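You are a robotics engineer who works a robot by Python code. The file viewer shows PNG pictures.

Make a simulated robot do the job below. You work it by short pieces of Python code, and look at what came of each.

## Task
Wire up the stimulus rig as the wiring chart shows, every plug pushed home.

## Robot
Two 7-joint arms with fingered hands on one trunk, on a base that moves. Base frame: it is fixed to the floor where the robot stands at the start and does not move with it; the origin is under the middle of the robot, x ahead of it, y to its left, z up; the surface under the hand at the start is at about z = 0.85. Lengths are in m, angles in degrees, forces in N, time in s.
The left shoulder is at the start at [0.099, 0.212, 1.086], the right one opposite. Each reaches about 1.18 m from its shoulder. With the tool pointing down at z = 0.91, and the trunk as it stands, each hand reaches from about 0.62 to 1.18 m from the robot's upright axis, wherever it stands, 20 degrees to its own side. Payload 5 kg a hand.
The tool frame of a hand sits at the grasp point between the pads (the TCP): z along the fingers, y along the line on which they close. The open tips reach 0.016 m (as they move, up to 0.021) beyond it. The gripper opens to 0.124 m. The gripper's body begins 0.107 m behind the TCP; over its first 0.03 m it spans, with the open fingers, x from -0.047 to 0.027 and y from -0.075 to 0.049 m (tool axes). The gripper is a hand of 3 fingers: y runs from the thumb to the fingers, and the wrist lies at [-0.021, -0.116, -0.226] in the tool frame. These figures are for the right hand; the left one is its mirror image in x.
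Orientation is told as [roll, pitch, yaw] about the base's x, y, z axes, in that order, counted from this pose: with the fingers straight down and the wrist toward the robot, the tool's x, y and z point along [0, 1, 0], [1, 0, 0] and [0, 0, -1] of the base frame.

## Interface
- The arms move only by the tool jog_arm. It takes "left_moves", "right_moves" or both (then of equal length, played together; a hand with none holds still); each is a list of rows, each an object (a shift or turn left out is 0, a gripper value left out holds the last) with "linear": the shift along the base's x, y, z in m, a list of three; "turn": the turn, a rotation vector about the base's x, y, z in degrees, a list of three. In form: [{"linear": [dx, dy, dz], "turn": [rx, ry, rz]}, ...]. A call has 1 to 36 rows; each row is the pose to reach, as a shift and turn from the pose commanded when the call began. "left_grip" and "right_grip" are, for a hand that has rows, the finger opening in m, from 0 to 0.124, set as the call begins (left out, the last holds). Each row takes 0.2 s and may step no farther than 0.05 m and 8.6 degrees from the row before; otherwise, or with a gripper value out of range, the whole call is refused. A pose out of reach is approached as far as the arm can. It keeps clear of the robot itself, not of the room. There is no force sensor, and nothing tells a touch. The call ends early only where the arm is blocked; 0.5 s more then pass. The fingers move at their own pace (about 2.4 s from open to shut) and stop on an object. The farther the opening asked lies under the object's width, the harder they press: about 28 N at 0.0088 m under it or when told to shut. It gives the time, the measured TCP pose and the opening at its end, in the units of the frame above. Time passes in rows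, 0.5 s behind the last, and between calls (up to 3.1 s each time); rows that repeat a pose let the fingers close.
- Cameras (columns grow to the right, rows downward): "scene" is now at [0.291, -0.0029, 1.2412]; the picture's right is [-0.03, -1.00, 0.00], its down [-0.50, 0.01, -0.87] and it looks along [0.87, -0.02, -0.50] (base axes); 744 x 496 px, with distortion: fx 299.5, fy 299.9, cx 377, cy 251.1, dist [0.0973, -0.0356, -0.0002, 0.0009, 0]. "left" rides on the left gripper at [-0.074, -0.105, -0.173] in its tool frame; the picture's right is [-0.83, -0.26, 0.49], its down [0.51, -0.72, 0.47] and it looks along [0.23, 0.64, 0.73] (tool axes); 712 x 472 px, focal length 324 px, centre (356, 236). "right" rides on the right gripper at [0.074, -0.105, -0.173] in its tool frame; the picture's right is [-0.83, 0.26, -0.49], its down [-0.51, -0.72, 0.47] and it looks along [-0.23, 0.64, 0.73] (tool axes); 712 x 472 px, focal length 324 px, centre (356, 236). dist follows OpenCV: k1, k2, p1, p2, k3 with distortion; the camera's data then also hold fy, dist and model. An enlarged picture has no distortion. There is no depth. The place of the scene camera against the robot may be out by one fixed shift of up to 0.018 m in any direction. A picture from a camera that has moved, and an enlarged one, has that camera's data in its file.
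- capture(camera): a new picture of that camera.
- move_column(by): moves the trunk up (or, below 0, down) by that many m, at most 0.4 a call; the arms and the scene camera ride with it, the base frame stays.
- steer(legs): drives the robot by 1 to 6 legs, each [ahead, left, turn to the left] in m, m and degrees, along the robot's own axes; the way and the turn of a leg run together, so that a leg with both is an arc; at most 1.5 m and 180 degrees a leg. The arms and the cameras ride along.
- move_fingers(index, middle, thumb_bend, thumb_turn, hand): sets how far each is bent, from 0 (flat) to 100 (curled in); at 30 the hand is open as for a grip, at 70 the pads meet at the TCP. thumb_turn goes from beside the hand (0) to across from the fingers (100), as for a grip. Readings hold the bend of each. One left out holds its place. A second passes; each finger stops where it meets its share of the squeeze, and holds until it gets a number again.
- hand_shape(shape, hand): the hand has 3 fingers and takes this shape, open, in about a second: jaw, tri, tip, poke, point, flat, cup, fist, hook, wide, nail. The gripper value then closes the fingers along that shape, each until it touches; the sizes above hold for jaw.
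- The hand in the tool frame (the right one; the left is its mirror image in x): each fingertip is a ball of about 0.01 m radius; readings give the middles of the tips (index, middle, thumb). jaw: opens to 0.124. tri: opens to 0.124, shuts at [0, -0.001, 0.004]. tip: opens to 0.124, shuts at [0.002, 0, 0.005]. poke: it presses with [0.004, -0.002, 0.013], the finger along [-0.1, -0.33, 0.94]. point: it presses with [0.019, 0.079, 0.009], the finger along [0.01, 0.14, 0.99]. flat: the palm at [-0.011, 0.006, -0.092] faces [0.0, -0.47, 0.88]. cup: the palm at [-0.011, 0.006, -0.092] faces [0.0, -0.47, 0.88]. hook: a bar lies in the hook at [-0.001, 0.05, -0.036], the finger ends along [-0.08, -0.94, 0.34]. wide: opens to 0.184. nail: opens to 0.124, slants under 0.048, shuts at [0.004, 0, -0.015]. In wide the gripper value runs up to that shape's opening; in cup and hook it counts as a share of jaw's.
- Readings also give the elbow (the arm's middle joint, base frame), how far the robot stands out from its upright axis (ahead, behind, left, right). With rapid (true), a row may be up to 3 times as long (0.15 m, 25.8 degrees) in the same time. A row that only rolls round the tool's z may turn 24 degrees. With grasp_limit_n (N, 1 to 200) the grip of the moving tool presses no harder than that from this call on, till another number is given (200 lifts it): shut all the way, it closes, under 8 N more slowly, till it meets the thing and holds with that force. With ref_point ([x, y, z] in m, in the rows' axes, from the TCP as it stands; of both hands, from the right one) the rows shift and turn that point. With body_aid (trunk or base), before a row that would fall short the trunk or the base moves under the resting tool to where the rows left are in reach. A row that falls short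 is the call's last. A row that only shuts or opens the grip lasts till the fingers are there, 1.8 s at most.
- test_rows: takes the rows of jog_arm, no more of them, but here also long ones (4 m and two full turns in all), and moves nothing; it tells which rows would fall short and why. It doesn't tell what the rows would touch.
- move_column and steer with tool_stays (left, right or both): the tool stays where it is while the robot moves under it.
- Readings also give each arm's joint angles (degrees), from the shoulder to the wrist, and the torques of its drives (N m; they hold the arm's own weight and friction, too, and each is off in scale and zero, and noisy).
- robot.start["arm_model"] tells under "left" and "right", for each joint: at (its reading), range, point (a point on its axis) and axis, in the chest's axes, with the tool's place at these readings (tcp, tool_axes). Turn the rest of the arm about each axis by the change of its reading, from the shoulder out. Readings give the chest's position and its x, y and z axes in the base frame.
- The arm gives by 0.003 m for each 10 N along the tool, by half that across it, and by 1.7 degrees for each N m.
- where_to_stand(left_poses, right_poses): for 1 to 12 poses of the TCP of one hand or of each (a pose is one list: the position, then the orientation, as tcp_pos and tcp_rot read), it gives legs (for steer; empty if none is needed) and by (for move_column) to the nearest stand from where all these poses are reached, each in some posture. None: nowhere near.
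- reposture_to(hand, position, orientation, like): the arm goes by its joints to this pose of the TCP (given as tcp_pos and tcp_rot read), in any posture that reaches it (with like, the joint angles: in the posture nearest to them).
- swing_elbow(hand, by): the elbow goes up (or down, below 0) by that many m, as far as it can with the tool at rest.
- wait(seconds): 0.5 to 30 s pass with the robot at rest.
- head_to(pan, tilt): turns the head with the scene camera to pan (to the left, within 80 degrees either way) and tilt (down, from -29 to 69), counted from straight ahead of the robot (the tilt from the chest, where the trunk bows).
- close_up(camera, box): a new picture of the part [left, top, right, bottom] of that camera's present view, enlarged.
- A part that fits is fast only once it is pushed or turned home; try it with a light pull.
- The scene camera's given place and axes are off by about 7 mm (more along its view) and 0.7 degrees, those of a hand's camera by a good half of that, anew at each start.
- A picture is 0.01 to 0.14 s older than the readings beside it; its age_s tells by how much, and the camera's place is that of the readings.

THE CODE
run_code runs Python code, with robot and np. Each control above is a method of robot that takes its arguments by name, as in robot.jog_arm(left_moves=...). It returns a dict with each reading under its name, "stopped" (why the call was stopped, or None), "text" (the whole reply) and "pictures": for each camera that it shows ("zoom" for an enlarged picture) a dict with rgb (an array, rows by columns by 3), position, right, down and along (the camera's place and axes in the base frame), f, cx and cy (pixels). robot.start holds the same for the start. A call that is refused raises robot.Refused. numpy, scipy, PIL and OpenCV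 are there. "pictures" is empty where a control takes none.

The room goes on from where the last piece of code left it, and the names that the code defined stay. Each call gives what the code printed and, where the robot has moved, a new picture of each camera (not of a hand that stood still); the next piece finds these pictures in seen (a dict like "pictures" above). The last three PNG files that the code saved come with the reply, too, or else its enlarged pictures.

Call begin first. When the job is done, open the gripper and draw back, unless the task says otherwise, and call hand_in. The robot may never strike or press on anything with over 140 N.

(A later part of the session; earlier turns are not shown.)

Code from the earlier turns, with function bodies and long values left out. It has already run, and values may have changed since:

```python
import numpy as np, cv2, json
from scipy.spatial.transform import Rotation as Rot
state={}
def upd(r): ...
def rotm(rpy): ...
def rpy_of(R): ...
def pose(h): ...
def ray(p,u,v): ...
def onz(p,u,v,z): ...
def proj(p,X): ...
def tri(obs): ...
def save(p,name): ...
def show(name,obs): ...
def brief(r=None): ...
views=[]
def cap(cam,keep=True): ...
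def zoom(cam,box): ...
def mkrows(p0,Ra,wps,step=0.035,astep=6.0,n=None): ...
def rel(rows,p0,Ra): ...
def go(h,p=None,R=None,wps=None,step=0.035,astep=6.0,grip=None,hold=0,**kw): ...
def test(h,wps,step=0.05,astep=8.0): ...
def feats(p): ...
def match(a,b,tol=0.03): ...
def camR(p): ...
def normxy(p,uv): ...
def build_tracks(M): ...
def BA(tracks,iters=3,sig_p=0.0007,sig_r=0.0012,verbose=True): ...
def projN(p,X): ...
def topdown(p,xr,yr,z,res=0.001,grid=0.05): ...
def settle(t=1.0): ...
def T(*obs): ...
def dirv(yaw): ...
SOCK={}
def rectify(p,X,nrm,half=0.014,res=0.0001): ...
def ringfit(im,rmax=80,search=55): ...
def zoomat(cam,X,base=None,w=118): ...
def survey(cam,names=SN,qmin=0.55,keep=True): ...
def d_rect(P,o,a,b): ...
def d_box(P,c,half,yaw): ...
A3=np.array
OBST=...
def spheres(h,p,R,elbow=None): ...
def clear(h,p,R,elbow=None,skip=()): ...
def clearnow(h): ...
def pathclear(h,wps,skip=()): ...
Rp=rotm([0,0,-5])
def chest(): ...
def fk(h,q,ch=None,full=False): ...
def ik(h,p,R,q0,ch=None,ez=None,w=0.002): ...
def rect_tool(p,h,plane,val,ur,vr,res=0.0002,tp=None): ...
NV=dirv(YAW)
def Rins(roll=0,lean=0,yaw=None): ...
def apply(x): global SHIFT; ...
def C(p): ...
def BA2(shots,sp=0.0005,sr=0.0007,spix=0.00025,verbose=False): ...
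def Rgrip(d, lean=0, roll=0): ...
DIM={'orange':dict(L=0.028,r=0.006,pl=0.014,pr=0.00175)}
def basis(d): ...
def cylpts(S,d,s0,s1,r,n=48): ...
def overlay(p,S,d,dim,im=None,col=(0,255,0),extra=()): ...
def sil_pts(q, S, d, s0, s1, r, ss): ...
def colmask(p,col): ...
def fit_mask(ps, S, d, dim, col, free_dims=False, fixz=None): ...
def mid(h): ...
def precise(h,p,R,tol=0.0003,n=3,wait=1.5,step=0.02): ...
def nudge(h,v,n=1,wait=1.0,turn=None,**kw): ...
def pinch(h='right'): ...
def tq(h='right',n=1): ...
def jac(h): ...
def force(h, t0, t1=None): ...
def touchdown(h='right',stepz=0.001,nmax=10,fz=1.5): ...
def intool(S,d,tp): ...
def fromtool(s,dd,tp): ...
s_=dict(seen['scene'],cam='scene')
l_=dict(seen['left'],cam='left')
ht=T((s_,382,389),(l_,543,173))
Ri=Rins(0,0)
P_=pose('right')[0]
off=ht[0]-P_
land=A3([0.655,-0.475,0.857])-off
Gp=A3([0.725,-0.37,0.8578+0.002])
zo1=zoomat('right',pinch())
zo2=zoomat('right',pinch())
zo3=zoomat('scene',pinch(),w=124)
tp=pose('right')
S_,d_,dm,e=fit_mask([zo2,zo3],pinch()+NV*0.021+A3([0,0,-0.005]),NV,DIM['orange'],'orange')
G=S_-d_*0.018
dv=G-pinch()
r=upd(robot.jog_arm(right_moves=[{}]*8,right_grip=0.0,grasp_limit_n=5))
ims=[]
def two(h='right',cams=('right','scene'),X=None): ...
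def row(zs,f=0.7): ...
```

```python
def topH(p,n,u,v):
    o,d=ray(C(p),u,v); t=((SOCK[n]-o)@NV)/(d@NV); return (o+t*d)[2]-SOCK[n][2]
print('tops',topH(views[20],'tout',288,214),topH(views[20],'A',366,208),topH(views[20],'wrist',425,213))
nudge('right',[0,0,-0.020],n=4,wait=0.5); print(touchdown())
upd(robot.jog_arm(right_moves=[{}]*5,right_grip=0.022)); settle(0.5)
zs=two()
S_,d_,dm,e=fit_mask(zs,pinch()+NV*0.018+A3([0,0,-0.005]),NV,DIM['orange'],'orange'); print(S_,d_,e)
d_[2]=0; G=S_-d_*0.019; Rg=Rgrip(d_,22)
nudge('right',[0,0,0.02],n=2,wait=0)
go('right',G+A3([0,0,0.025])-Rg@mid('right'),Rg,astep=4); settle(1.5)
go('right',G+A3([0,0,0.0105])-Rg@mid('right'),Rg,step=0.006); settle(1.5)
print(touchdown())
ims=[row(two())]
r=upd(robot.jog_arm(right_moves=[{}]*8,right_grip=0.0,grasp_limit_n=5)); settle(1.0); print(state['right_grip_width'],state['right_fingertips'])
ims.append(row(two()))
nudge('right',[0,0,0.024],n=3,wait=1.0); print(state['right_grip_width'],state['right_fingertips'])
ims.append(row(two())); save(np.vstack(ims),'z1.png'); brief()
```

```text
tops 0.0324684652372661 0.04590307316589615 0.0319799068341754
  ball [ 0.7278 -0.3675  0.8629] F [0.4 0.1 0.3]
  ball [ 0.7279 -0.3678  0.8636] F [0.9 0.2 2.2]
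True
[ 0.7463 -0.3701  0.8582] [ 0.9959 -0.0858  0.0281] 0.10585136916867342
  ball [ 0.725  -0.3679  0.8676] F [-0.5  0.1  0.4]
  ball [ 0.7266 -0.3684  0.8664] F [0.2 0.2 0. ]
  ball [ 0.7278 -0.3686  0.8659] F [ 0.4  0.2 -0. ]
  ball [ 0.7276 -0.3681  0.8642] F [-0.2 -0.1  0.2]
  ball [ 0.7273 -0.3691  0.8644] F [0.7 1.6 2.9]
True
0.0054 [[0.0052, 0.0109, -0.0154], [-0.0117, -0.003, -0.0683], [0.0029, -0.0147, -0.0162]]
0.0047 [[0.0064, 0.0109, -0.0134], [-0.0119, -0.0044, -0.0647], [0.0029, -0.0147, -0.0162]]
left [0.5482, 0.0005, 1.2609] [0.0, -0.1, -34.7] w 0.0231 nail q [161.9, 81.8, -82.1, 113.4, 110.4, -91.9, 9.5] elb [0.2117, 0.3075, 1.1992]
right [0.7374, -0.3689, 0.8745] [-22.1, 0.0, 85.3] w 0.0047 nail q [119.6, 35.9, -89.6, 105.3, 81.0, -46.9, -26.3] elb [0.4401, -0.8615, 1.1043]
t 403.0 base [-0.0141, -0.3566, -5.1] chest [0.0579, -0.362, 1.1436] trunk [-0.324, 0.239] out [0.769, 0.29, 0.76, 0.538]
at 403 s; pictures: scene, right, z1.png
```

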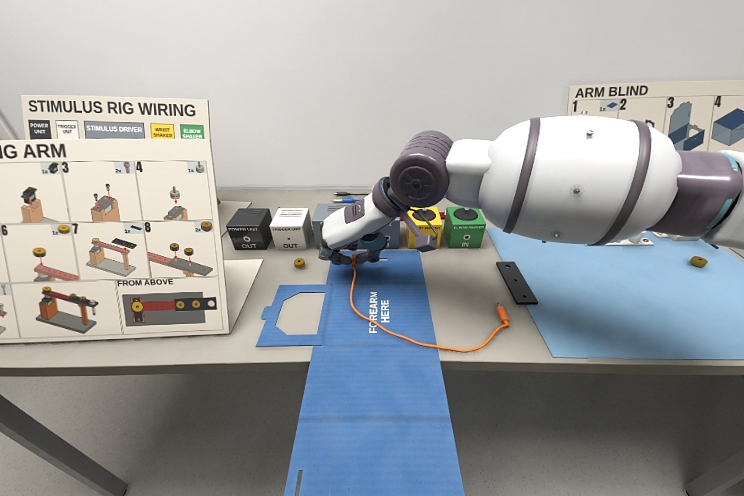

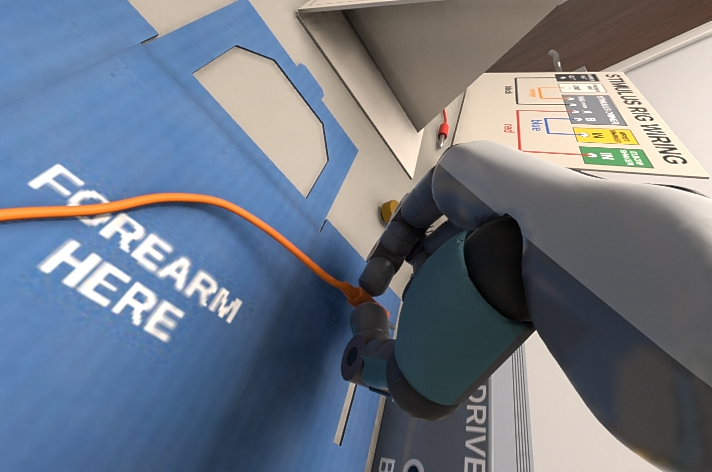

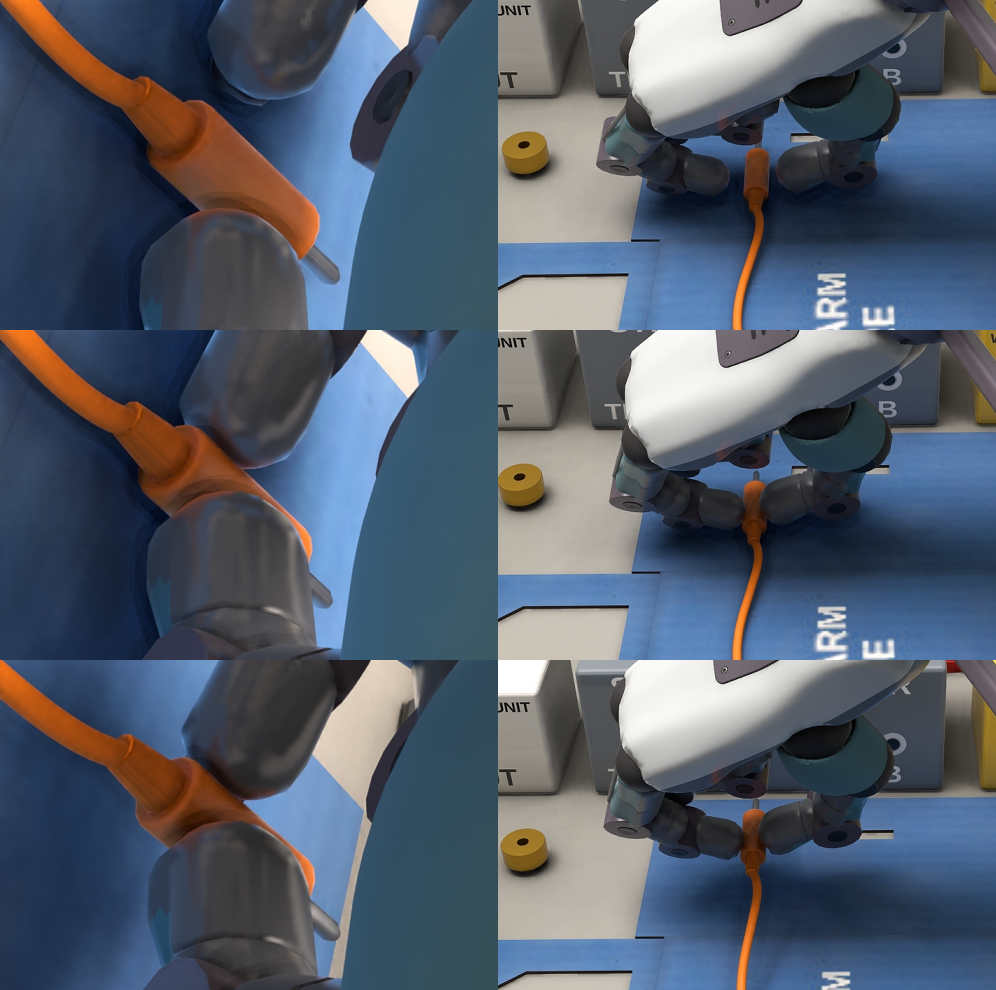

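```python
upd(robot.jog_arm(right_moves=[{}]*5,right_grip=0.0,grasp_limit_n=22)); settle(1); print(state['right_grip_width'])
pl=C(cap('left',False)); Pl,Rl=pose('left')
LCAM=(Rl.T@(pl['position']-Pl),Rl.T@camR(pl))
def armspheres(h,p=None,R=None,el=None):
    if p is None: p,R=pose(h); el=state[h+'_elbow']
    return spheres(h,A3(p),R,el)
def gap(s1,s2): return float((np.linalg.norm(s1[0][:,None]-s2[0][None],axis=2)-s1[1][:,None]-s2[1][None]).min())
def losclear(Pc,X,sph,skipend=0.03):
    L=np.linalg.norm(X-Pc); ts=np.arange(0.04,L-skipend,0.01)/L; P=Pc+ts[:,None]*(X-Pc)
    return min([float(f(P).min()) for k,f in OBST.items() if k!='table']+([gap((P,np.zeros(len(P))),sph)] if sph else []))
def lookposes(X,Pcs,other,pix=((560,240),(540,130),(560,350),(620,240)),rolls=range(-60,61,20),top=5):
    out=[]
    for Pc in Pcs:
        Pc=A3(Pc,float); w=(X-Pc)/np.linalg.norm(X-Pc)
        for (u,v) in pix:
            dt=LCAM[1]@A3([(u-356)/324.,(v-236)/324.,1]); dt/=np.linalg.norm(dt)
            Rn=rotm([0,0,-30]); ax=np.cross(Rn@dt,w); ang=np.arctan2(np.linalg.norm(ax),(Rn@dt)@w)
            Rb=Rot.from_rotvec(ax/np.linalg.norm(ax)*ang).as_matrix()@Rn
            for ro in rolls:
                R=Rot.from_rotvec(w*np.radians(ro)).as_matrix()@Rb; p=Pc-R@LCAM[0]
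                c=clear('left',p,R); c0=min(v_[0] for v_ in c.values()); g=min(gap(spheres('left',p,R),o) for o in other)
                if min(c0,g)>0.035: out.append((min(c0,g),p,R,Pc,(u,v),ro))
    out.sort(key=lambda t:-t[0]); res=[]
    for o in out[:25]:
        q,e,mg,el=ik('left',o[1],o[2],A3(state['left_joint angles'],float))
        c=min(v_[0] for v_ in clear('left',o[1],o[2],el).values())
        if e<0.002 and mg>8 and c>0.035: res.append(dict(p=o[1],R=o[2],Pc=o[3],pix=o[4],cl=round(min(c,o[0]),3),mg=round(mg),q=np.round(q),el=el))
    res.sort(key=lambda d:-(min(d['cl'],0.08)*400+min(d['mg'],25)))
    for d in res[:top]: print(np.round(d['p'],3),np.round(rpy_of(d['R'])),d['Pc'],d['pix'],d['cl'],d['mg'],d['q'],np.round(d['el'],2))
    return res
Rm=Rins(12,22); Pm=A3([0.75,-0.40,0.90])-Rm@mid('right')
go('right',Pm,Rm,step=0.012,astep=4); settle(1); brief(); print(clearnow('right'))
X=pinch()+NV*0.02
LP=lookposes(X,[(0.56,-0.14,1.05),(0.6,-0.12,1.1),(0.55,-0.2,1.05),(0.62,-0.2,1.12),(0.52,-0.12,1.0)],[armspheres('right')])
```

```text
0.0043
left [0.5483, 0.0005, 1.2608] [0.0, -0.1, -34.7] w 0.0231 nail q [161.7, 82.0, -82.2, 113.6, 110.3, -91.6, 9.4] elb [0.2128, 0.3049, 1.2002]
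right [0.7612, -0.3954, 0.8897] [-22.0, -12.1, 84.6] w 0.0036 nail q [114.2, 41.5, -84.4, 103.3, 90.8, -38.0, -37.2] elb [0.4032, -0.8982, 1.0749]
t 407.5 base [-0.0141, -0.3566, -5.1] chest [0.0578, -0.3625, 1.1462] trunk [-0.324, 0.239] out [0.795, 0.289, 0.761, 0.583]
{'boxes': (0.028, 5), 'table': (0.034, 1), 'stroke': (0.187, 4)}
[ 0.772 -0.348  1.086] [ 36. -29. -94.] [ 0.62 -0.2   1.12] (560, 350) 0.048 33 [107.  55. -60. 111.  98. -35. -44.] [0.42 0.19 1.07]
[ 0.802 -0.306  1.076] [ 41. -19. -84.] [ 0.62 -0.2   1.12] (560, 240) 0.046 31 [114.  57. -68. 113.  75. -38. -25.] [0.41 0.2  1.1 ]
[ 0.809 -0.3    1.099] [ 45. -24. -83.] [ 0.62 -0.2   1.12] (620, 240) 0.043 29 [109.  57. -62. 115.  67. -35. -20.] [0.4  0.21 1.08]
[ 0.717 -0.333  1.073] [ 55. -33. -98.] [ 0.55 -0.2   1.05] (560, 350) 0.059 18 [ 85.  59. -44. 126.  67. -24. -31.] [0.35 0.22 0.99]
[ 0.739 -0.301  1.063] [ 39. -46. -79.] [ 0.55 -0.2   1.05] (560, 350) 0.051 18 [ 86.  63. -49. 126.  42. -18.  11.] [0.33 0.24 1.01]
at 408 s; pictures: scene, right
```

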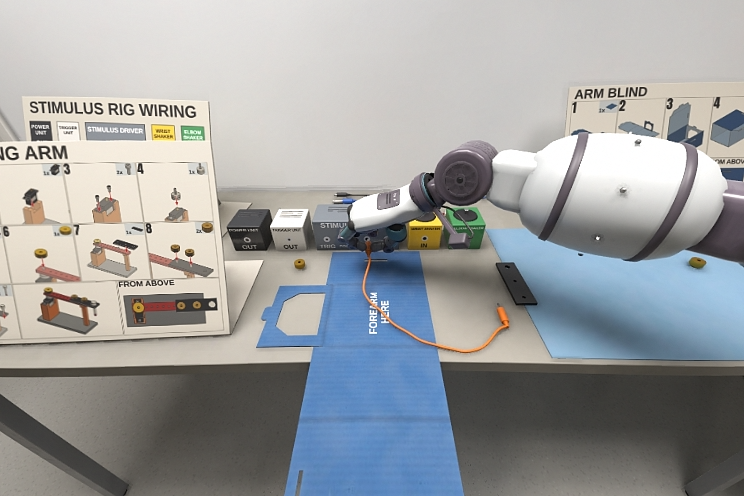

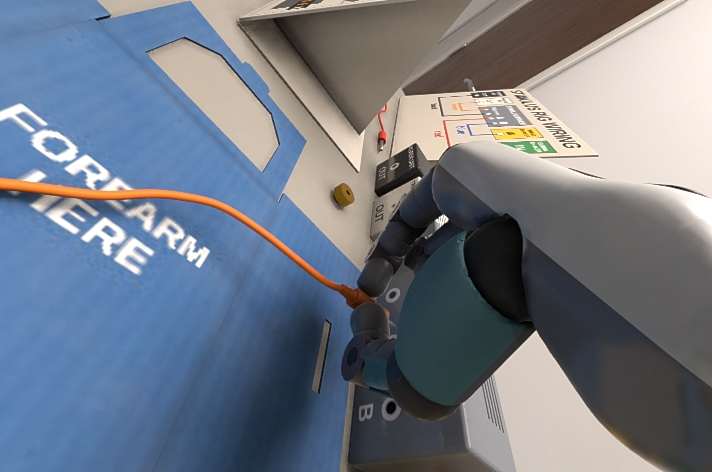

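```python
def toolcam(p):
    # the picture's camera, told in the frame of the right tool
    q=dict(C(p)); P_,R_=p['rt']
    q['position']=R_.T@(q['position']-P_)
    for k in('right','down','along'): q[k]=R_.T@q[k]
    return q
def shot(cam,X,w=None):
    z=zoomat(cam,X,w=w or(124 if cam=='scene' else 118)); 
    if z is not None: z['rt']=pose('right')
    return z
def tipguess(): 
    P_,R_=pose('right'); return pinch()+R_@A3([-0.93,0,0.37])*0.012
za=shot('right',tipguess())
Rm=Rins(0,22,-70); go('right',wps=[([0.73,-0.41,0.95],Rins(0,22)),([0.69,-0.42,0.98],Rm)],step=0.012,astep=5); settle(2); brief()
zb=shot('scene',tipguess()); zc=shot('right',tipguess())
save(row([zb,zc],1),'z1.png'); save(za,'z2.png')
```

```text
left [0.5483, 0.0005, 1.2608] [0.0, -0.1, -34.7] w 0.0231 nail q [160.0, 82.4, -81.4, 114.1, 110.0, -91.2, 9.3] elb [0.2093, 0.3087, 1.2025]
right [0.6879, -0.4228, 0.9788] [-22.3, -0.1, 19.9] w 0.0033 nail q [129.7, 31.6, -89.7, 118.3, 53.9, -89.5, 54.3] elb [0.4563, -0.8314, 1.1868]
t 413.8 base [-0.0141, -0.3566, -5.1] chest [0.0559, -0.3614, 1.1513] trunk [-0.332, 0.232] out [0.761, 0.288, 0.761, 0.503]
at 414 s; pictures: scene, right, z1.png, z2.png
```

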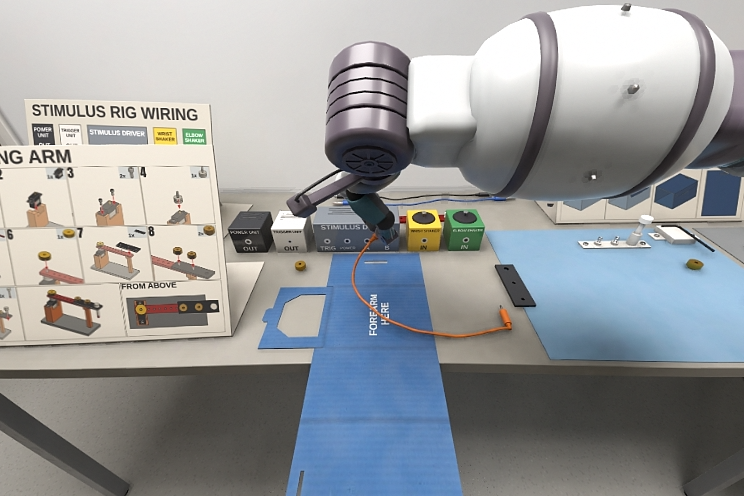

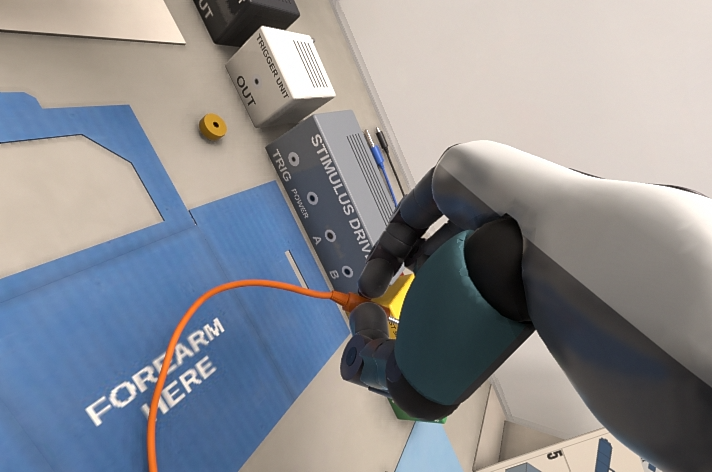

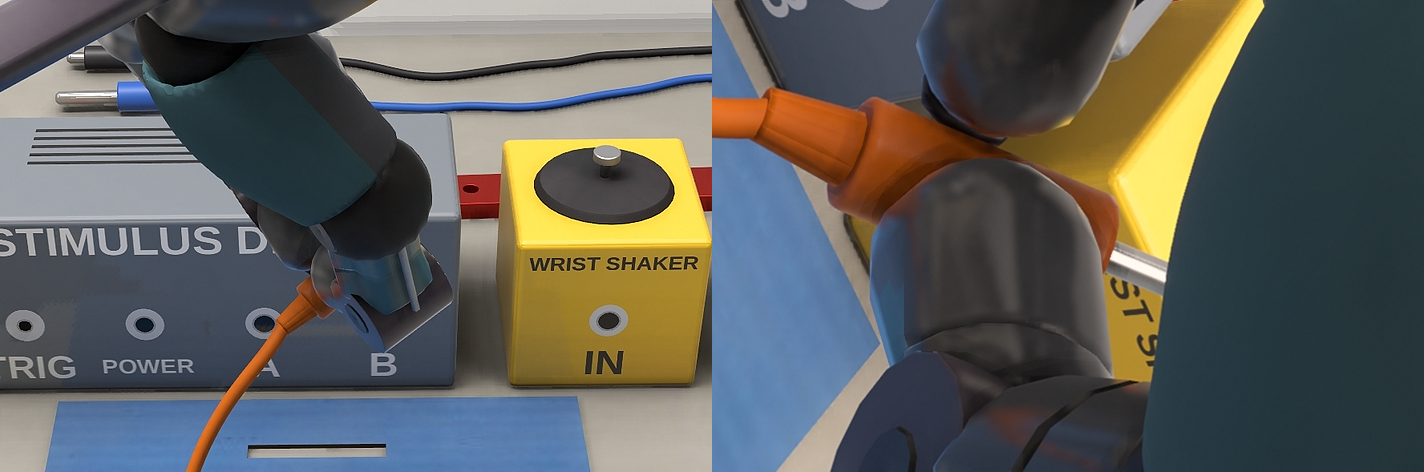

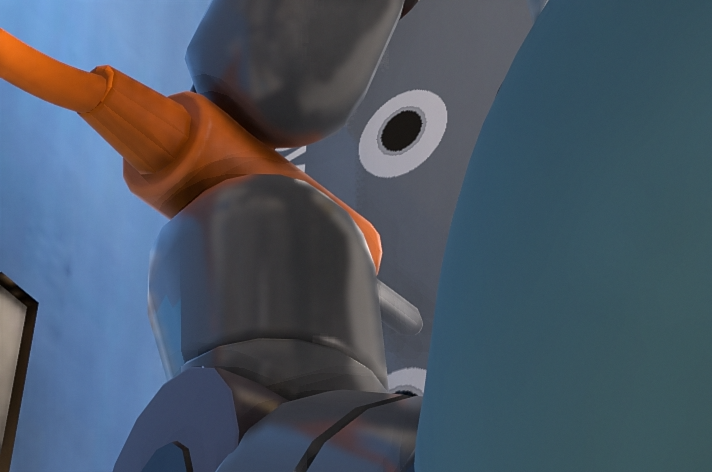

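```python
Rg=Rins(0,22); Gp=A3([0.728,-0.36,0.8598])
go('right',wps=[([0.72,-0.38,0.92],Rins(0,22,-30)),(Gp+A3([0,0,0.03])-Rg@mid('right'),Rg)],step=0.012,astep=5); settle(1)
go('right',Gp+A3([0,0,0.012])-Rg@mid('right'),Rg,step=0.006); settle(1)
print(touchdown())
upd(robot.jog_arm(right_moves=[{}]*5,right_grip=0.022)); settle(0.5)
nudge('right',[0,0,0.005],wait=1)
zs=two()
S_,d_,dm,e=fit_mask(zs,pinch()+NV*0.018+A3([0,0,-0.010]),NV,DIM['orange'],'orange'); print(S_,d_,e)
save(row([overlay(z,S_,d_,dm) for z in zs],1),'z1.png')
```

```text
ball [ 0.7273 -0.3588  0.871 ] F [-0.5  0.1  2.7]
True
[ 0.7446 -0.3662  0.8388] [ 0.6977  0.3532 -0.6233] 0.5321952915664704
at 426 s; pictures: scene, right, z1.png
```

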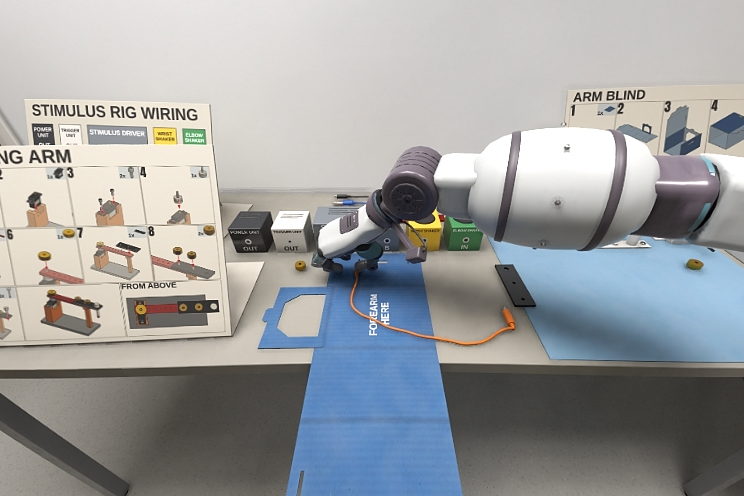

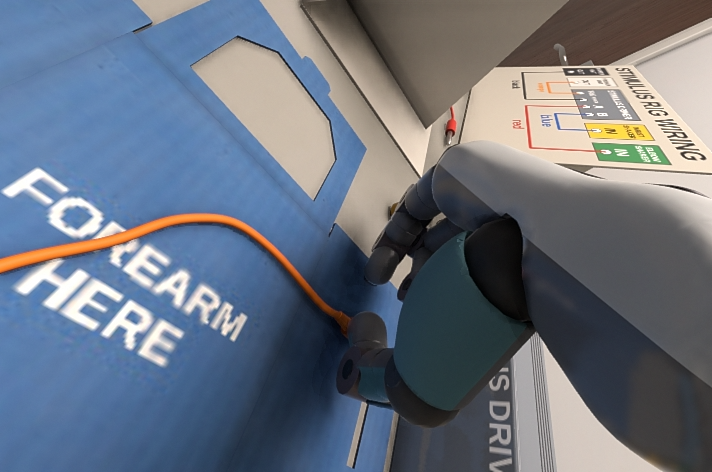

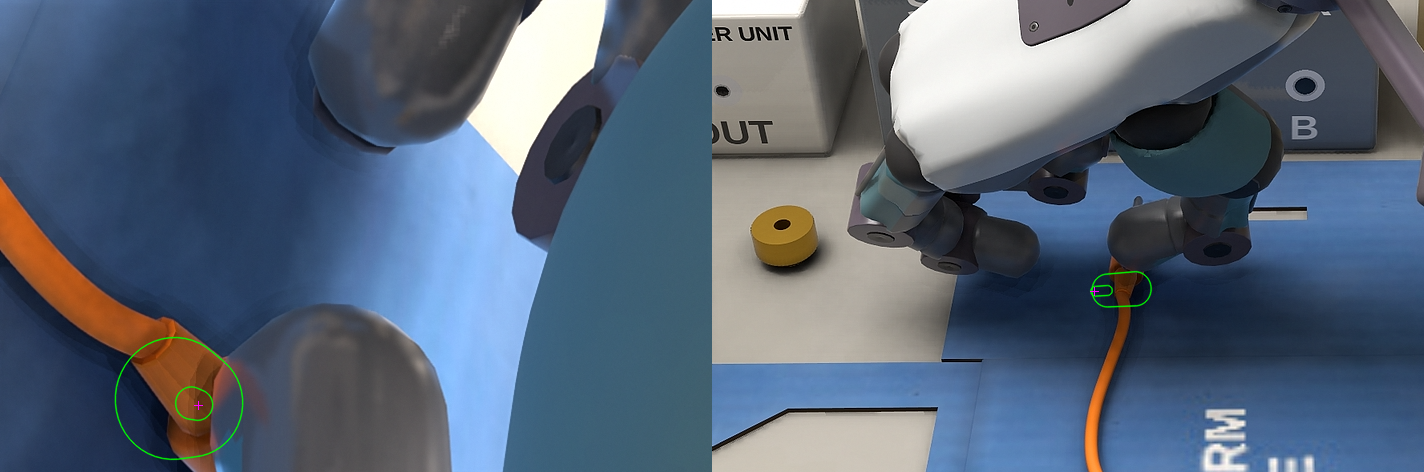

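```python
def colmask(p,col):
    im=np.asarray(p['rgb']).astype(float); R_,G_,B_=im[...,0],im[...,1],im[...,2]; s=im.sum(2)+1
    if col=='black':
        return (im.max(2)<p.get('thr',85))&(im.max(2)-im.min(2)<22)
    return {'orange':((R_-B_)/s>0.25)&(R_>60)&(G_>0.25*R_),'red':((R_-np.maximum(G_,B_))/s>0.27)&(R_>45)&(G_<0.4*R_),'blue':((B_-R_)/s>0.25)&(B_>50)&(B_>1.5*G_)}[col]
def find_lying(p,X0,col,zc,half=0.045,d0=None):
    dim=DIM[col]; res=0.0004; g=np.arange(-half,half,res); X,Y=np.meshgrid(X0[0]+g,X0[1]+g,indexing='ij')
    uv=projN(C(p),np.stack([X,Y,np.full_like(X,zc)],-1))-0.5
    m=cv2.remap(colmask(p,col).astype(np.float32),uv[...,0].astype(np.float32),uv[...,1].astype(np.float32),cv2.INTER_LINEAR)
    k=np.arange(-0.032,0.0321,res); U,V=np.meshgrid(k,k,indexing='ij'); best=(-9e9,)
    for a in np.radians(np.arange(0,360,4)):
        d=A3([np.cos(a),np.sin(a),0])
        if d0 is not None and d@d0<0.3: continue
        s=U*d[0]+V*d[1]; t=np.abs(-U*d[1]+V*d[0]); L=dim['L']/2; r=dim['r']
        K=((np.abs(s)<L)&(t<r))*1.0+((s<-L)&(s>-L-0.012)&(t<0.003))*1.0-((np.abs(s)<L)&(t>r*1.35)&(t<r*1.35+0.003))*1.0-((s>L+0.003)&(s<L+0.012)&(t<r))*1.0
        sc=cv2.filter2D(m,-1,K.astype(np.float32),borderType=cv2.BORDER_CONSTANT); i=np.unravel_index(sc.argmax(),sc.shape)
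        if sc[i]>best[0]: best=(sc[i],A3([X[i],Y[i],zc])+d*L,d)
    return best[1],best[2]
def locate(col,X0,zc,d0=None,cam='right'):
    b=cap(cam,False); S,d=find_lying(b,X0,col,zc,d0=d0)
    z=zoomat(cam,S-d*0.01,b); S,d=find_lying(z,S-d*0.014,col,zc,half=0.035,d0=d)
    S,d,dm,e=fit_mask([z],S,d,DIM[col],col,fixz=zc); d[2]=0; d/=np.linalg.norm(d)
    print('plug',S,'yaw',round(np.degrees(np.arctan2(d[1],d[0])),1),'err',round(e,2))
    return S,d,overlay(z,S,d,dm)
nudge('right',[0,0,0.05],n=3,wait=0); nudge('right',[0.015,0,0.01],n=1,wait=1.5)
S_,d_,ov=locate('orange',A3([0.73,-0.375,0]),0.8592,NV); save(ov,'z1.png')
```

```text
plug [ 0.7553 -0.3757  0.8592] yaw -7.5 err 0.04
at 430 s; pictures: scene, right, z1.png
```

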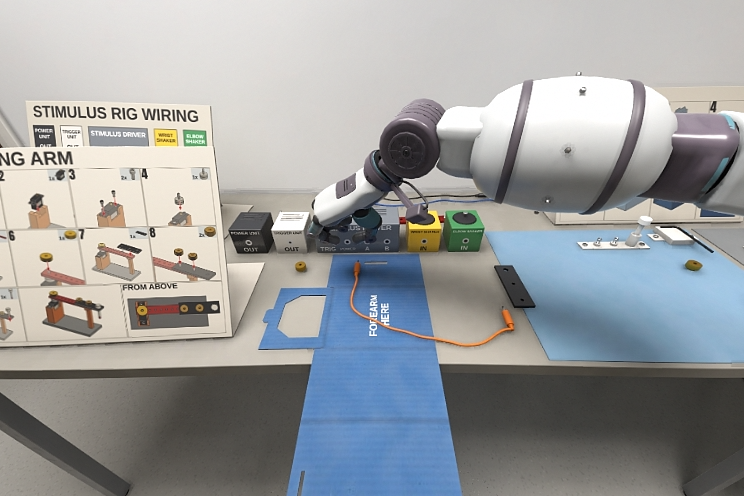

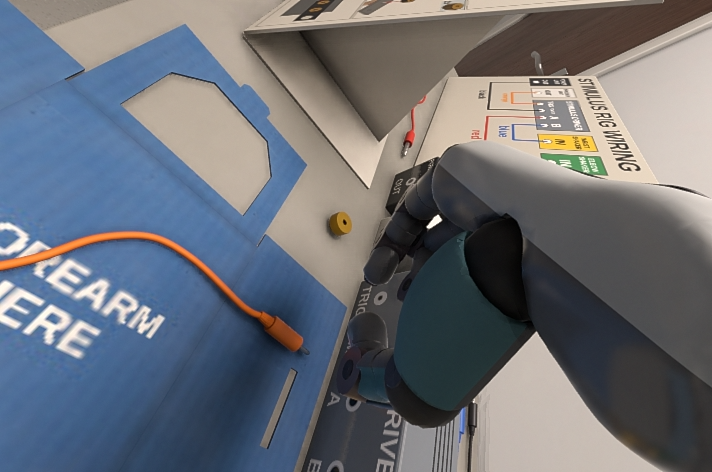

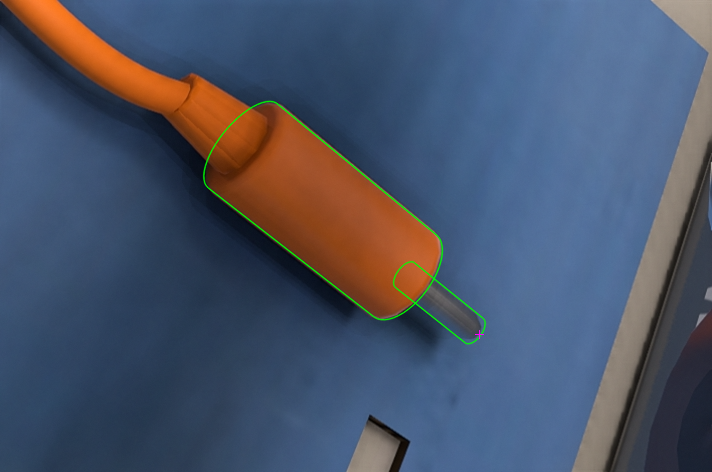

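```python
INH={}
def pick(col,S,d,lean=20,back=0.018,F=6,lift=0.02,roll=0):
    G=S-d*back; Rg=Rgrip(d,lean,roll); r=DIM[col]['r']
    go('right',G+A3([0,0,0.03])-Rg@mid('right'),Rg,step=0.012,astep=5,grip=2*r+0.0105); settle(1.5)
    go('right',G+A3([0,0,0.0155-r])-Rg@mid('right'),Rg,step=0.006); settle(1.0)
    dv=G-pinch(); dv[2]=0
    if np.linalg.norm(dv)>0.0012: nudge('right',dv*0.7,wait=0.5)
    ok=touchdown()
    upd(robot.jog_arm(right_moves=[{}]*8,right_grip=0.0,grasp_limit_n=F)); settle(1.0)
    s,dd=intool(S,d,pose('right')); s[1]=mid('right')[1]+dd[1]*back; INH.update(col=col,s=s,d=dd)
    nudge('right',[0,0,lift],n=max(1,int(round(lift/0.007))),wait=1.0); print('width',state['right_grip_width'],'in hand',s,dd)
def plugw(): return fromtool(INH['s'],INH['d'],pose('right'))
def tipw():
    S,d=plugw(); return S+d*DIM[INH['col']]['pl']
def pose_for(tip,roll,n=None):
    # tool pose that puts the pin's tip at tip, along n
    n=NV if n is None else n; Rb=Rins(roll,20,np.degrees(np.arctan2(n[1],n[0]))); a=Rb@INH['d']; ax=np.cross(a,n)
    R=Rot.from_rotvec(ax/(np.linalg.norm(ax)+1e-12)*np.arctan2(np.linalg.norm(ax),a@n)).as_matrix()@Rb
    return tip-R@(INH['s']+INH['d']*DIM[INH['col']]['pl']),R
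def look(save_as='z1.png',fit=False):
    S,d=plugw(); col=INH['col']; zs=[shot('right',S-d*0.004),shot('scene',S)]
    if fit:
        S,d,dm,e=fit_mask(zs,S,d,DIM[col],col); print('fit',intool(S,d,pose('right')),e)
    save(row([overlay(z,S,d,DIM[col]) for z in zs],1),save_as); return zs,S,d
pick('orange',S_,d_)
SV=np.cross([0,0,1.],NV)
zs,S,d=look('z0.png')
p1,R1=pose_for(SOCK['tout']-NV*0.04+A3([0,0,0.002]),0); p2,R2=pose_for(SOCK['tout']-NV*0.015,0)
print(pathclear('right',[(p1,R1),(p2,R2)],skip=('table',)))
go('right',wps=[(p1,R1),(p2,R2)],step=0.008); settle(2); brief(); print(clearnow('right'))
zs,S,d=look()
```

```text
ball [ 0.7391 -0.373   0.8668] F [-0.3 -0.3  0.1]
  ball [ 0.7384 -0.3746  0.8661] F [ 0.   0.1 -0.6]
  ball [ 0.7375 -0.3723  0.8658] F [-0.2 -0.1 -0.1]
  ball [ 0.7381 -0.3735  0.8643] F [0.4 0.  2.1]
width 0.0054 in hand [-0.0107 -0.0027 -0.0048] [-0.9403 -0.0008  0.3404]
(0.021, 'boxes', 5, [0.782, -0.224, 0.875])
left [0.5496, -0.001, 1.2601] [0.0, -0.1, -34.7] w 0.0231 nail q [156.0, 82.6, -77.7, 114.4, 109.6, -91.2, 9.4] elb [0.2083, 0.3108, 1.2015]
right [0.7806, -0.2229, 0.8755] [-20.1, 0.0, 84.2] w 0.0053 nail q [120.5, 17.6, -92.3, 89.7, 80.7, -45.7, -21.1] elb [0.5061, -0.728, 1.1214]
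t 453.9 base [-0.0141, -0.3566, -5.1] chest [0.0552, -0.3625, 1.1562] trunk [-0.337, 0.226] out [0.801, 0.287, 0.762, 0.397]
{'table': (0.022, 0), 'boxes': (0.023, 5), 'stroke': (0.053, 8)}
at 454 s; pictures: scene, right, z0.png, z1.png
```

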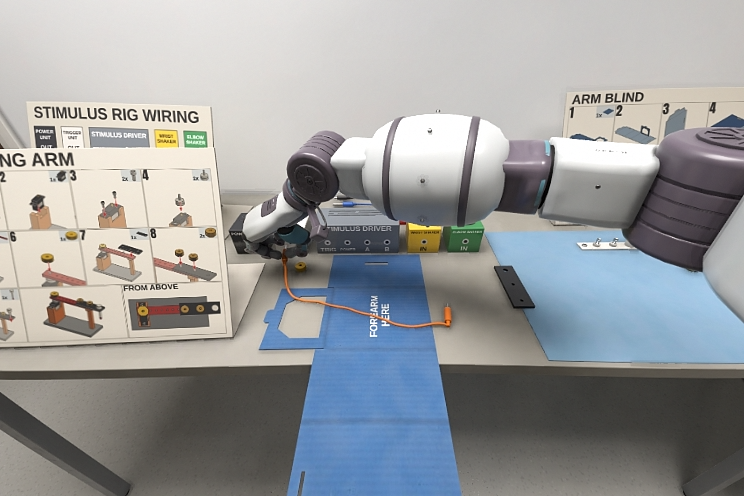

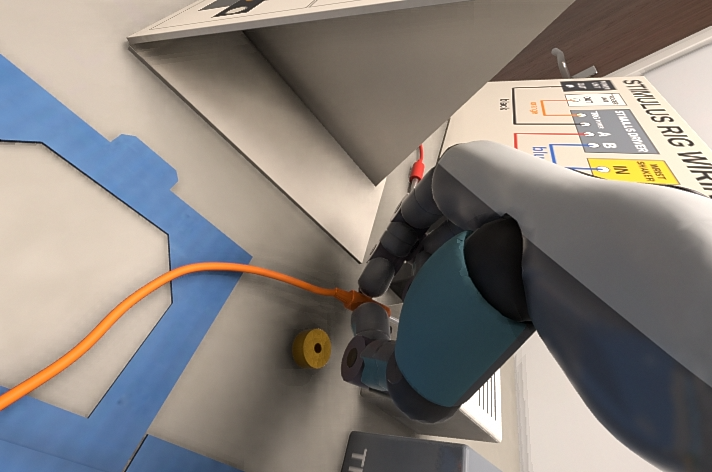

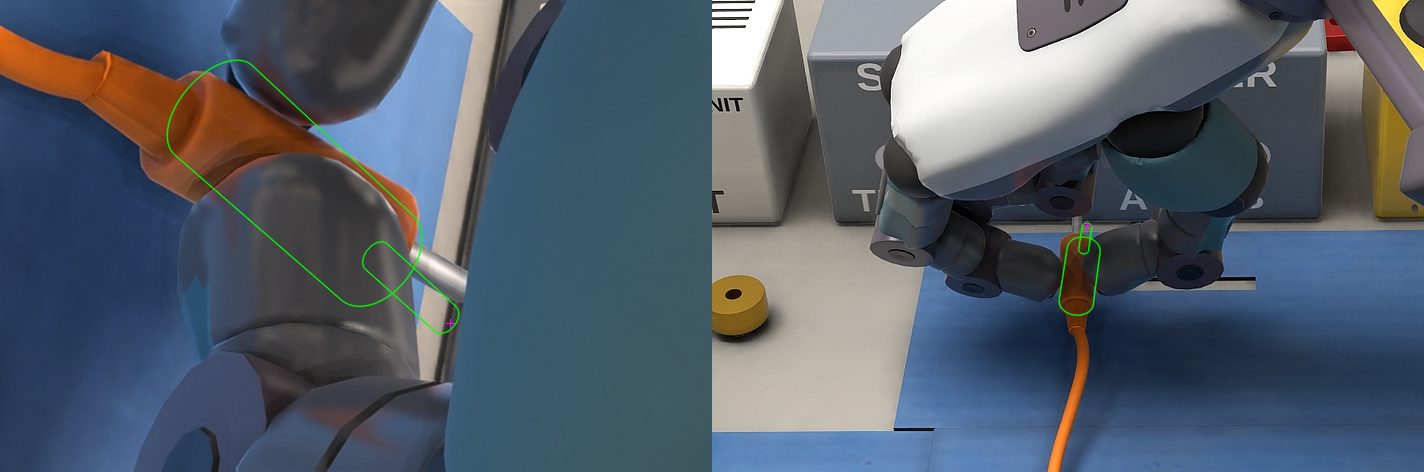

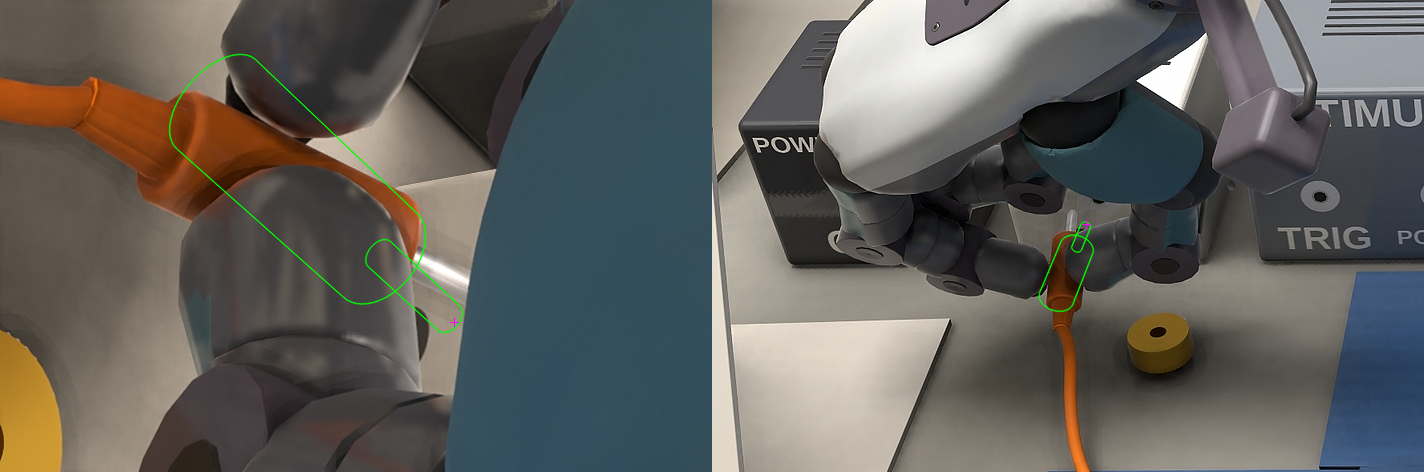

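```python
def putdown(Gxy,R,zs=0.8535):
    Gp=A3([Gxy[0],Gxy[1],zs+0.006])
    go('right',Gp+A3([0,0,0.028])-R@mid('right'),R,step=0.01,astep=4); settle(0.5)
    go('right',Gp+A3([0,0,0.013])-R@mid('right'),R,step=0.006); settle(0.5)
    touchdown(nmax=14)
    upd(robot.jog_arm(right_moves=[{}]*5,right_grip=0.028)); settle(0.5)
    nudge('right',[0,0,0.06],n=4,wait=1.0)
nudge('right',-NV*0.03+A3([0,0,0.006]),n=3,wait=0)
putdown([0.73,-0.345],Rins(0,8))
nudge('right',NV*0.015,wait=1.0)
S_,d_,ov=locate('orange',A3([0.735,-0.345,0]),0.8592,NV)
pick('orange',S_,d_,lean=0,back=0.021,F=5)
upd(robot.jog_arm(right_moves=[{}]*5,right_grip=0.0,grasp_limit_n=28)); settle(1.5); print(state['right_grip_width'],state['right_fingertips'])
zs0,S,d=look('z0.png',fit=True)
INH['s'],INH['d']=intool(S,d,pose('right'))
def pose_for(tip,roll,n=None):
    n=NV if n is None else n; Rb=Rins(roll,0,np.degrees(np.arctan2(n[1],n[0]))); a=Rb@INH['d']; ax=np.cross(a,n)
    R=Rot.from_rotvec(ax/(np.linalg.norm(ax)+1e-12)*np.arctan2(np.linalg.norm(ax),a@n)).as_matrix()@Rb
    return tip-R@(INH['s']+INH['d']*DIM[INH['col']]['pl']),R
```

```text
ball [ 0.7282 -0.3438  0.872 ] F [ 0.3 -0.1 -0.2]
  ball [ 0.7292 -0.3457  0.871 ] F [ 0.1 -0.2 -0.2]
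  ball [ 0.7293 -0.3463  0.87  ] F [ 0.5 -0.1 -0.1]
  ball [ 0.729  -0.3456  0.8689] F [ 0.1 -0.3 -0. ]
  ball [ 0.7289 -0.344   0.8674] F [ 0.1 -0.3  0.4]
  ball [ 0.7292 -0.3447  0.8678] F [-0.1 -0.1  0.1]
  ball [ 0.729  -0.3453  0.8662] F [0.4 0.5 1. ]
  ball [ 0.728  -0.3462  0.8644] F [ 0.5 -0.2  2. ]
plug [ 0.7441 -0.3456  0.8592] yaw -4.2 err 0.04
  ball [ 0.7233 -0.3439  0.8663] F [ 0.  -0.   0.2]
  ball [ 0.7223 -0.3436  0.8669] F [-0.3 -0.6  0.5]
  ball [ 0.7233 -0.344   0.8641] F [-0.3 -0.3  0. ]
  ball [ 0.7233 -0.3434  0.8625] F [-0.1 -0.2 -0.3]
  ball [ 0.7229 -0.3418  0.8629] F [-0.3 -0.   0.2]
  ball [ 0.7229 -0.3418  0.8626] F [0.4 0.2 2.4]
width 0.0058 in hand [-0.0175 -0.0022 -0.0121] [-1.     -0.0064 -0.0018]
0.0017 [[0.0063, 0.0096, -0.0136], [-0.0127, -0.0024, -0.0706], [0.0033, -0.0126, -0.0171]]
fit (array([-0.0184,  0.0001, -0.0128]), array([-0.959 , -0.0292, -0.282 ])) 0.7555800724839029
at 496 s; pictures: scene, right, z0.png
```

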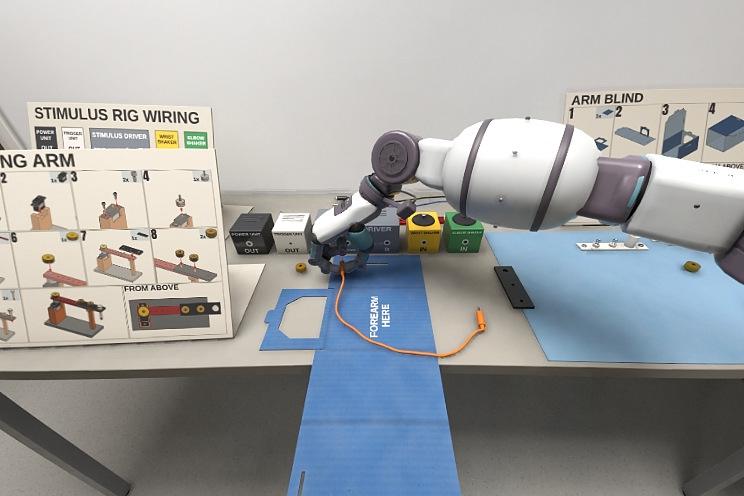

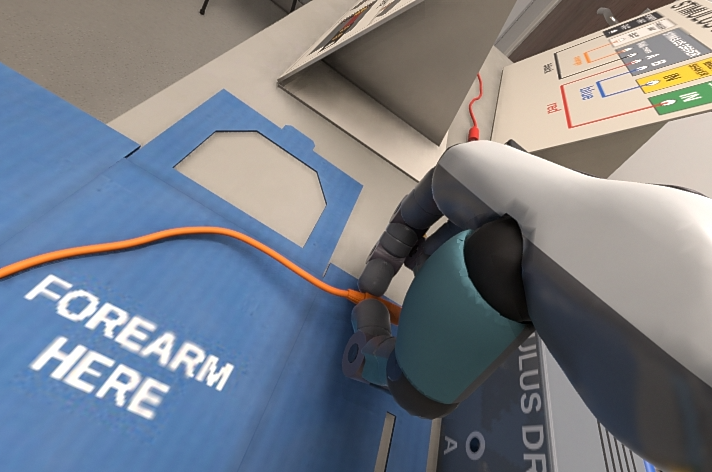

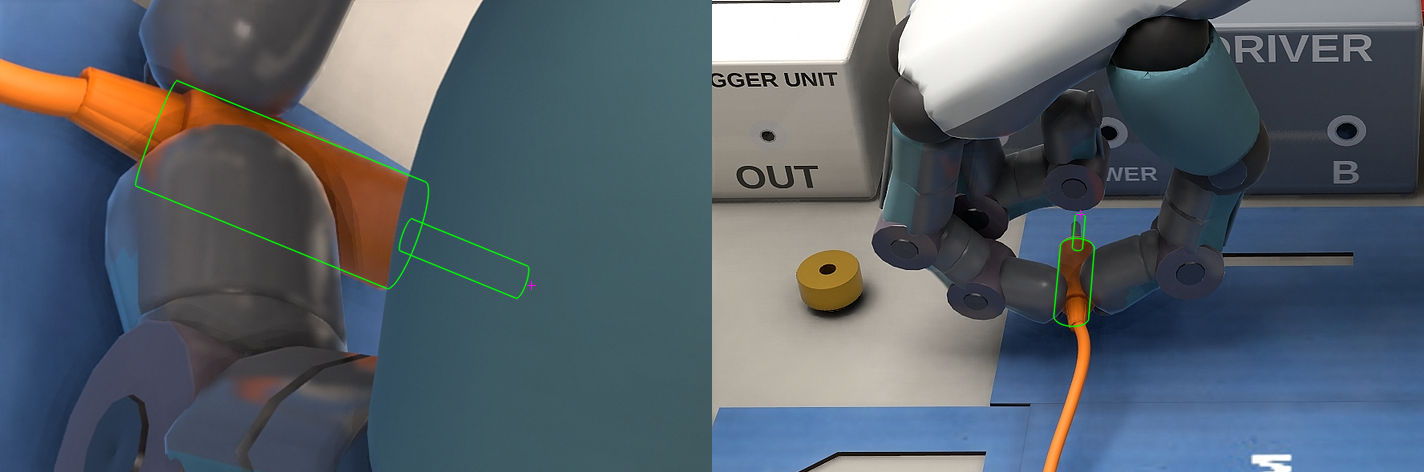

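```python
def chest_at(bx,by,hd,z):
    bow=np.interp(z,[1.098,1.147,1.335,1.346],[36.1,33.6,16.8,15.5]); ox=np.interp(z,[1.098,1.147,1.335,1.346],[0.084,0.071,0.023,0.018])
    Rz=Rot.from_euler('z',hd,degrees=True).as_matrix()
    return A3([bx,by,z])+Rz@A3([ox,0,0]),Rz@Rot.from_euler('y',bow,degrees=True).as_matrix()
def bestik(h,p,R,ch,seeds):
    best=None
    for qq in seeds:
        q,e,mg,el=ik(h,A3(p),R,A3(qq,float),ch)
        sc=(e<0.002)*100+mg-1000*e*(e>=0.002)
        if best is None or sc>best[0]: best=(sc,q,e,mg,el)
    return best[1:]
tests=[(n,SOCK[n]-NV*0.016-A3([0,0,0.01]),Rins(ro)) for n,ro in [('pout',10),('tout',0),('POWER',18),('B',18),('elbow',0)]]+[('pk85',[0.68,-0.45,0.85],Rins(0)),('pk0',[0.64,-0.5,0.85],Rp)]
for bx,by,hd,z in [(-0.05,-0.75,-5,1.15),(-0.05,-0.75,15,1.15),(-0.05,-0.9,-5,1.15),(0,-0.9,20,1.15),(0,-0.75,15,1.3),(0.05,-0.9,20,1.3),(-0.05,-0.6,15,1.3),(0.05,-0.75,-5,1.3)]:
    ch=chest_at(bx,by,hd,z); out=[]
    for n,p,R in tests:
        q,e,mg,el=bestik('left',p,R,ch,[[125,50,-100,90,55,-100,120]] if n!='pk0' else [[110,50,-77,120,48,-79,68]])
        c=clear('left',p,R,el,skip=('table','boxes','strokestrut')); out.append(f"{n}:{round(mg) if e<0.002 else 'X'}/{list(c.values())[0][0]:.2f}/z{el[2]:.2f}")
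    print((bx,by,hd,z),' '.join(out))
```

```text
(-0.05, -0.75, -5, 1.15) pout:17/0.05/z1.11 tout:16/0.09/z1.13 POWER:5/0.18/z1.17 B:4/0.23/z1.21 elbow:11/0.20/z1.22 pk85:8/0.22/z1.18 pk0:18/0.24/z1.05
(-0.05, -0.75, 15, 1.15) pout:21/0.05/z1.11 tout:20/0.09/z1.14 POWER:10/0.19/z1.18 B:9/0.23/z1.20 elbow:14/0.20/z1.21 pk85:15/0.23/z1.21 pk0:29/0.25/z1.04
(-0.05, -0.9, -5, 1.15) pout:29/0.07/z1.09 tout:23/0.09/z1.11 POWER:9/0.19/z1.12 B:5/0.23/z1.15 elbow:10/0.20/z1.19 pk85:9/0.23/z1.13 pk0:25/0.29/z1.11
(0, -0.9, 20, 1.15) pout:28/0.07/z1.07 tout:25/0.09/z1.11 POWER:13/0.19/z1.14 B:11/0.23/z1.18 elbow:15/0.20/z1.21 pk85:15/0.23/z1.18 pk0:30/0.29/z1.03
(0, -0.75, 15, 1.3) pout:27/0.06/z1.16 tout:26/0.09/z1.19 POWER:12/0.19/z1.21 B:10/0.23/z1.23 elbow:16/0.20/z1.25 pk85:17/0.23/z1.24 pk0:33/0.27/z1.09
(0.05, -0.9, 20, 1.3) pout:38/0.07/z1.16 tout:32/0.09/z1.18 POWER:16/0.19/z1.17 B:12/0.23/z1.21 elbow:18/0.20/z1.25 pk85:19/0.23/z1.21 pk0:34/0.29/z1.11
(-0.05, -0.6, 15, 1.3) pout:22/0.05/z1.17 tout:23/0.09/z1.20 POWER:10/0.19/z1.19 B:7/0.23/z1.18 elbow:6/0.20/z1.19 pk85:16/0.23/z1.24 pk0:41/0.24/z1.08
(0.05, -0.75, -5, 1.3) pout:23/0.04/z1.20 tout:22/0.08/z1.22 POWER:7/0.17/z1.24 B:6/0.21/z1.27 elbow:15/0.20/z1.28 pk85:11/0.20/z1.23 pk0:16/0.25/z1.17
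at 496 s; pictures: none, as the robot has not moved
```

```python
putdown([0.72,-0.325],Rins(0,0))
go('right',wps=[([0.68,-0.45,1.05],rotm([0,0,50])),([0.58,-0.68,1.13],rotm([0,0,15]))])
go('left',[0.62,-0.05,1.24],rotm([0,0,0]))
r=robot.move_column(by=0.15); brief(r)
bx,by,hd=state['robot x, y, heading']; dx,dy=0.0-bx,-0.8-by; c,s=np.cos(np.radians(hd)),np.sin(np.radians(hd))
r=robot.steer(legs=[[float(c*dx+s*dy),float(-s*dx+c*dy),0],[0,0,20]]); brief(r)
upd(robot.head_to(pan=12,tilt=38)); settle(2); brief()
```

```text
ball [ 0.7205 -0.3243  0.8714] F [ 0.1 -0.2  0.3]
  ball [ 0.72   -0.3244  0.8693] F [-0.1 -0.2  0.4]
  ball [ 0.72   -0.3244  0.8693] F [0.  0.2 0.1]
  ball [ 0.7204 -0.3242  0.8695] F [ 0.  -0.1 -0.2]
  ball [ 0.7201 -0.3238  0.8684] F [ 0.  -0.2 -0.2]
  ball [ 0.7207 -0.324   0.8672] F [-0.  -0.2  0.3]
  ball [ 0.7203 -0.3234  0.8656] F [-0.1 -0.   0.5]
  ball [ 0.7211 -0.3235  0.8654] F [ 0.3  0.5 -0.3]
  ball [ 0.721  -0.3253  0.8647] F [ 0.2 -0.1  0.5]
  ball [ 0.7204 -0.3264  0.8638] F [ 0.1 -0.2  2. ]
left [0.6199, -0.0488, 1.3883] [-0.3, 0.3, 0.0] w 0.0231 nail q [106.2, 62.8, -39.5, 114.3, 76.1, -109.8, 45.0] elb [0.3323, 0.2435, 1.3068]
right [0.5816, -0.6815, 1.2768] [0.1, -0.1, 15.2] w 0.029 nail q [98.9, 64.2, -47.2, 120.0, 81.0, -88.8, 31.3] elb [0.2146, -1.0073, 1.2774]
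t 521.8 base [-0.0141, -0.3566, -5.1] chest [0.02, -0.3573, 1.3075] trunk [-0.491, 0.072] out [0.696, 0.26, 0.722, 0.724]
left [0.4882, -0.3018, 1.3908] [-0.3, 0.2, 20.3] w 0.0231 nail q [106.5, 62.7, -39.4, 114.2, 76.2, -109.9, 45.0] elb [0.1177, -0.1259, 1.3062]
right [0.6722, -0.9075, 1.2791] [0.1, -0.3, 35.5] w 0.029 nail q [99.2, 64.2, -47.2, 120.0, 81.1, -88.9, 31.3] elb [0.44, -1.3418, 1.2759]
t 527.5 base [-0.0001, -0.8074, 15.2] chest [0.0346, -0.8002, 1.3067] trunk [-0.489, 0.075] out [0.696, 0.26, 0.72, 0.725]
left [0.4872, -0.3003, 1.3886] [-0.3, 0.2, 20.3] w 0.0231 nail q [106.5, 62.7, -39.5, 114.2, 76.2, -110.0, 45.0] elb [0.1177, -0.1259, 1.3062]
right [0.6718, -0.9057, 1.2769] [0.0, -0.1, 35.6] w 0.029 nail q [99.1, 64.2, -47.2, 120.0, 81.1, -88.9, 31.3] elb [0.44, -1.3418, 1.2759]
t 530.7 base [-0.0002, -0.8073, 15.2] chest [0.0329, -0.7994, 1.3067] trunk [-0.489, 0.075] out [0.696, 0.26, 0.722, 0.724]
at 531 s; pictures: scene, right, left
```

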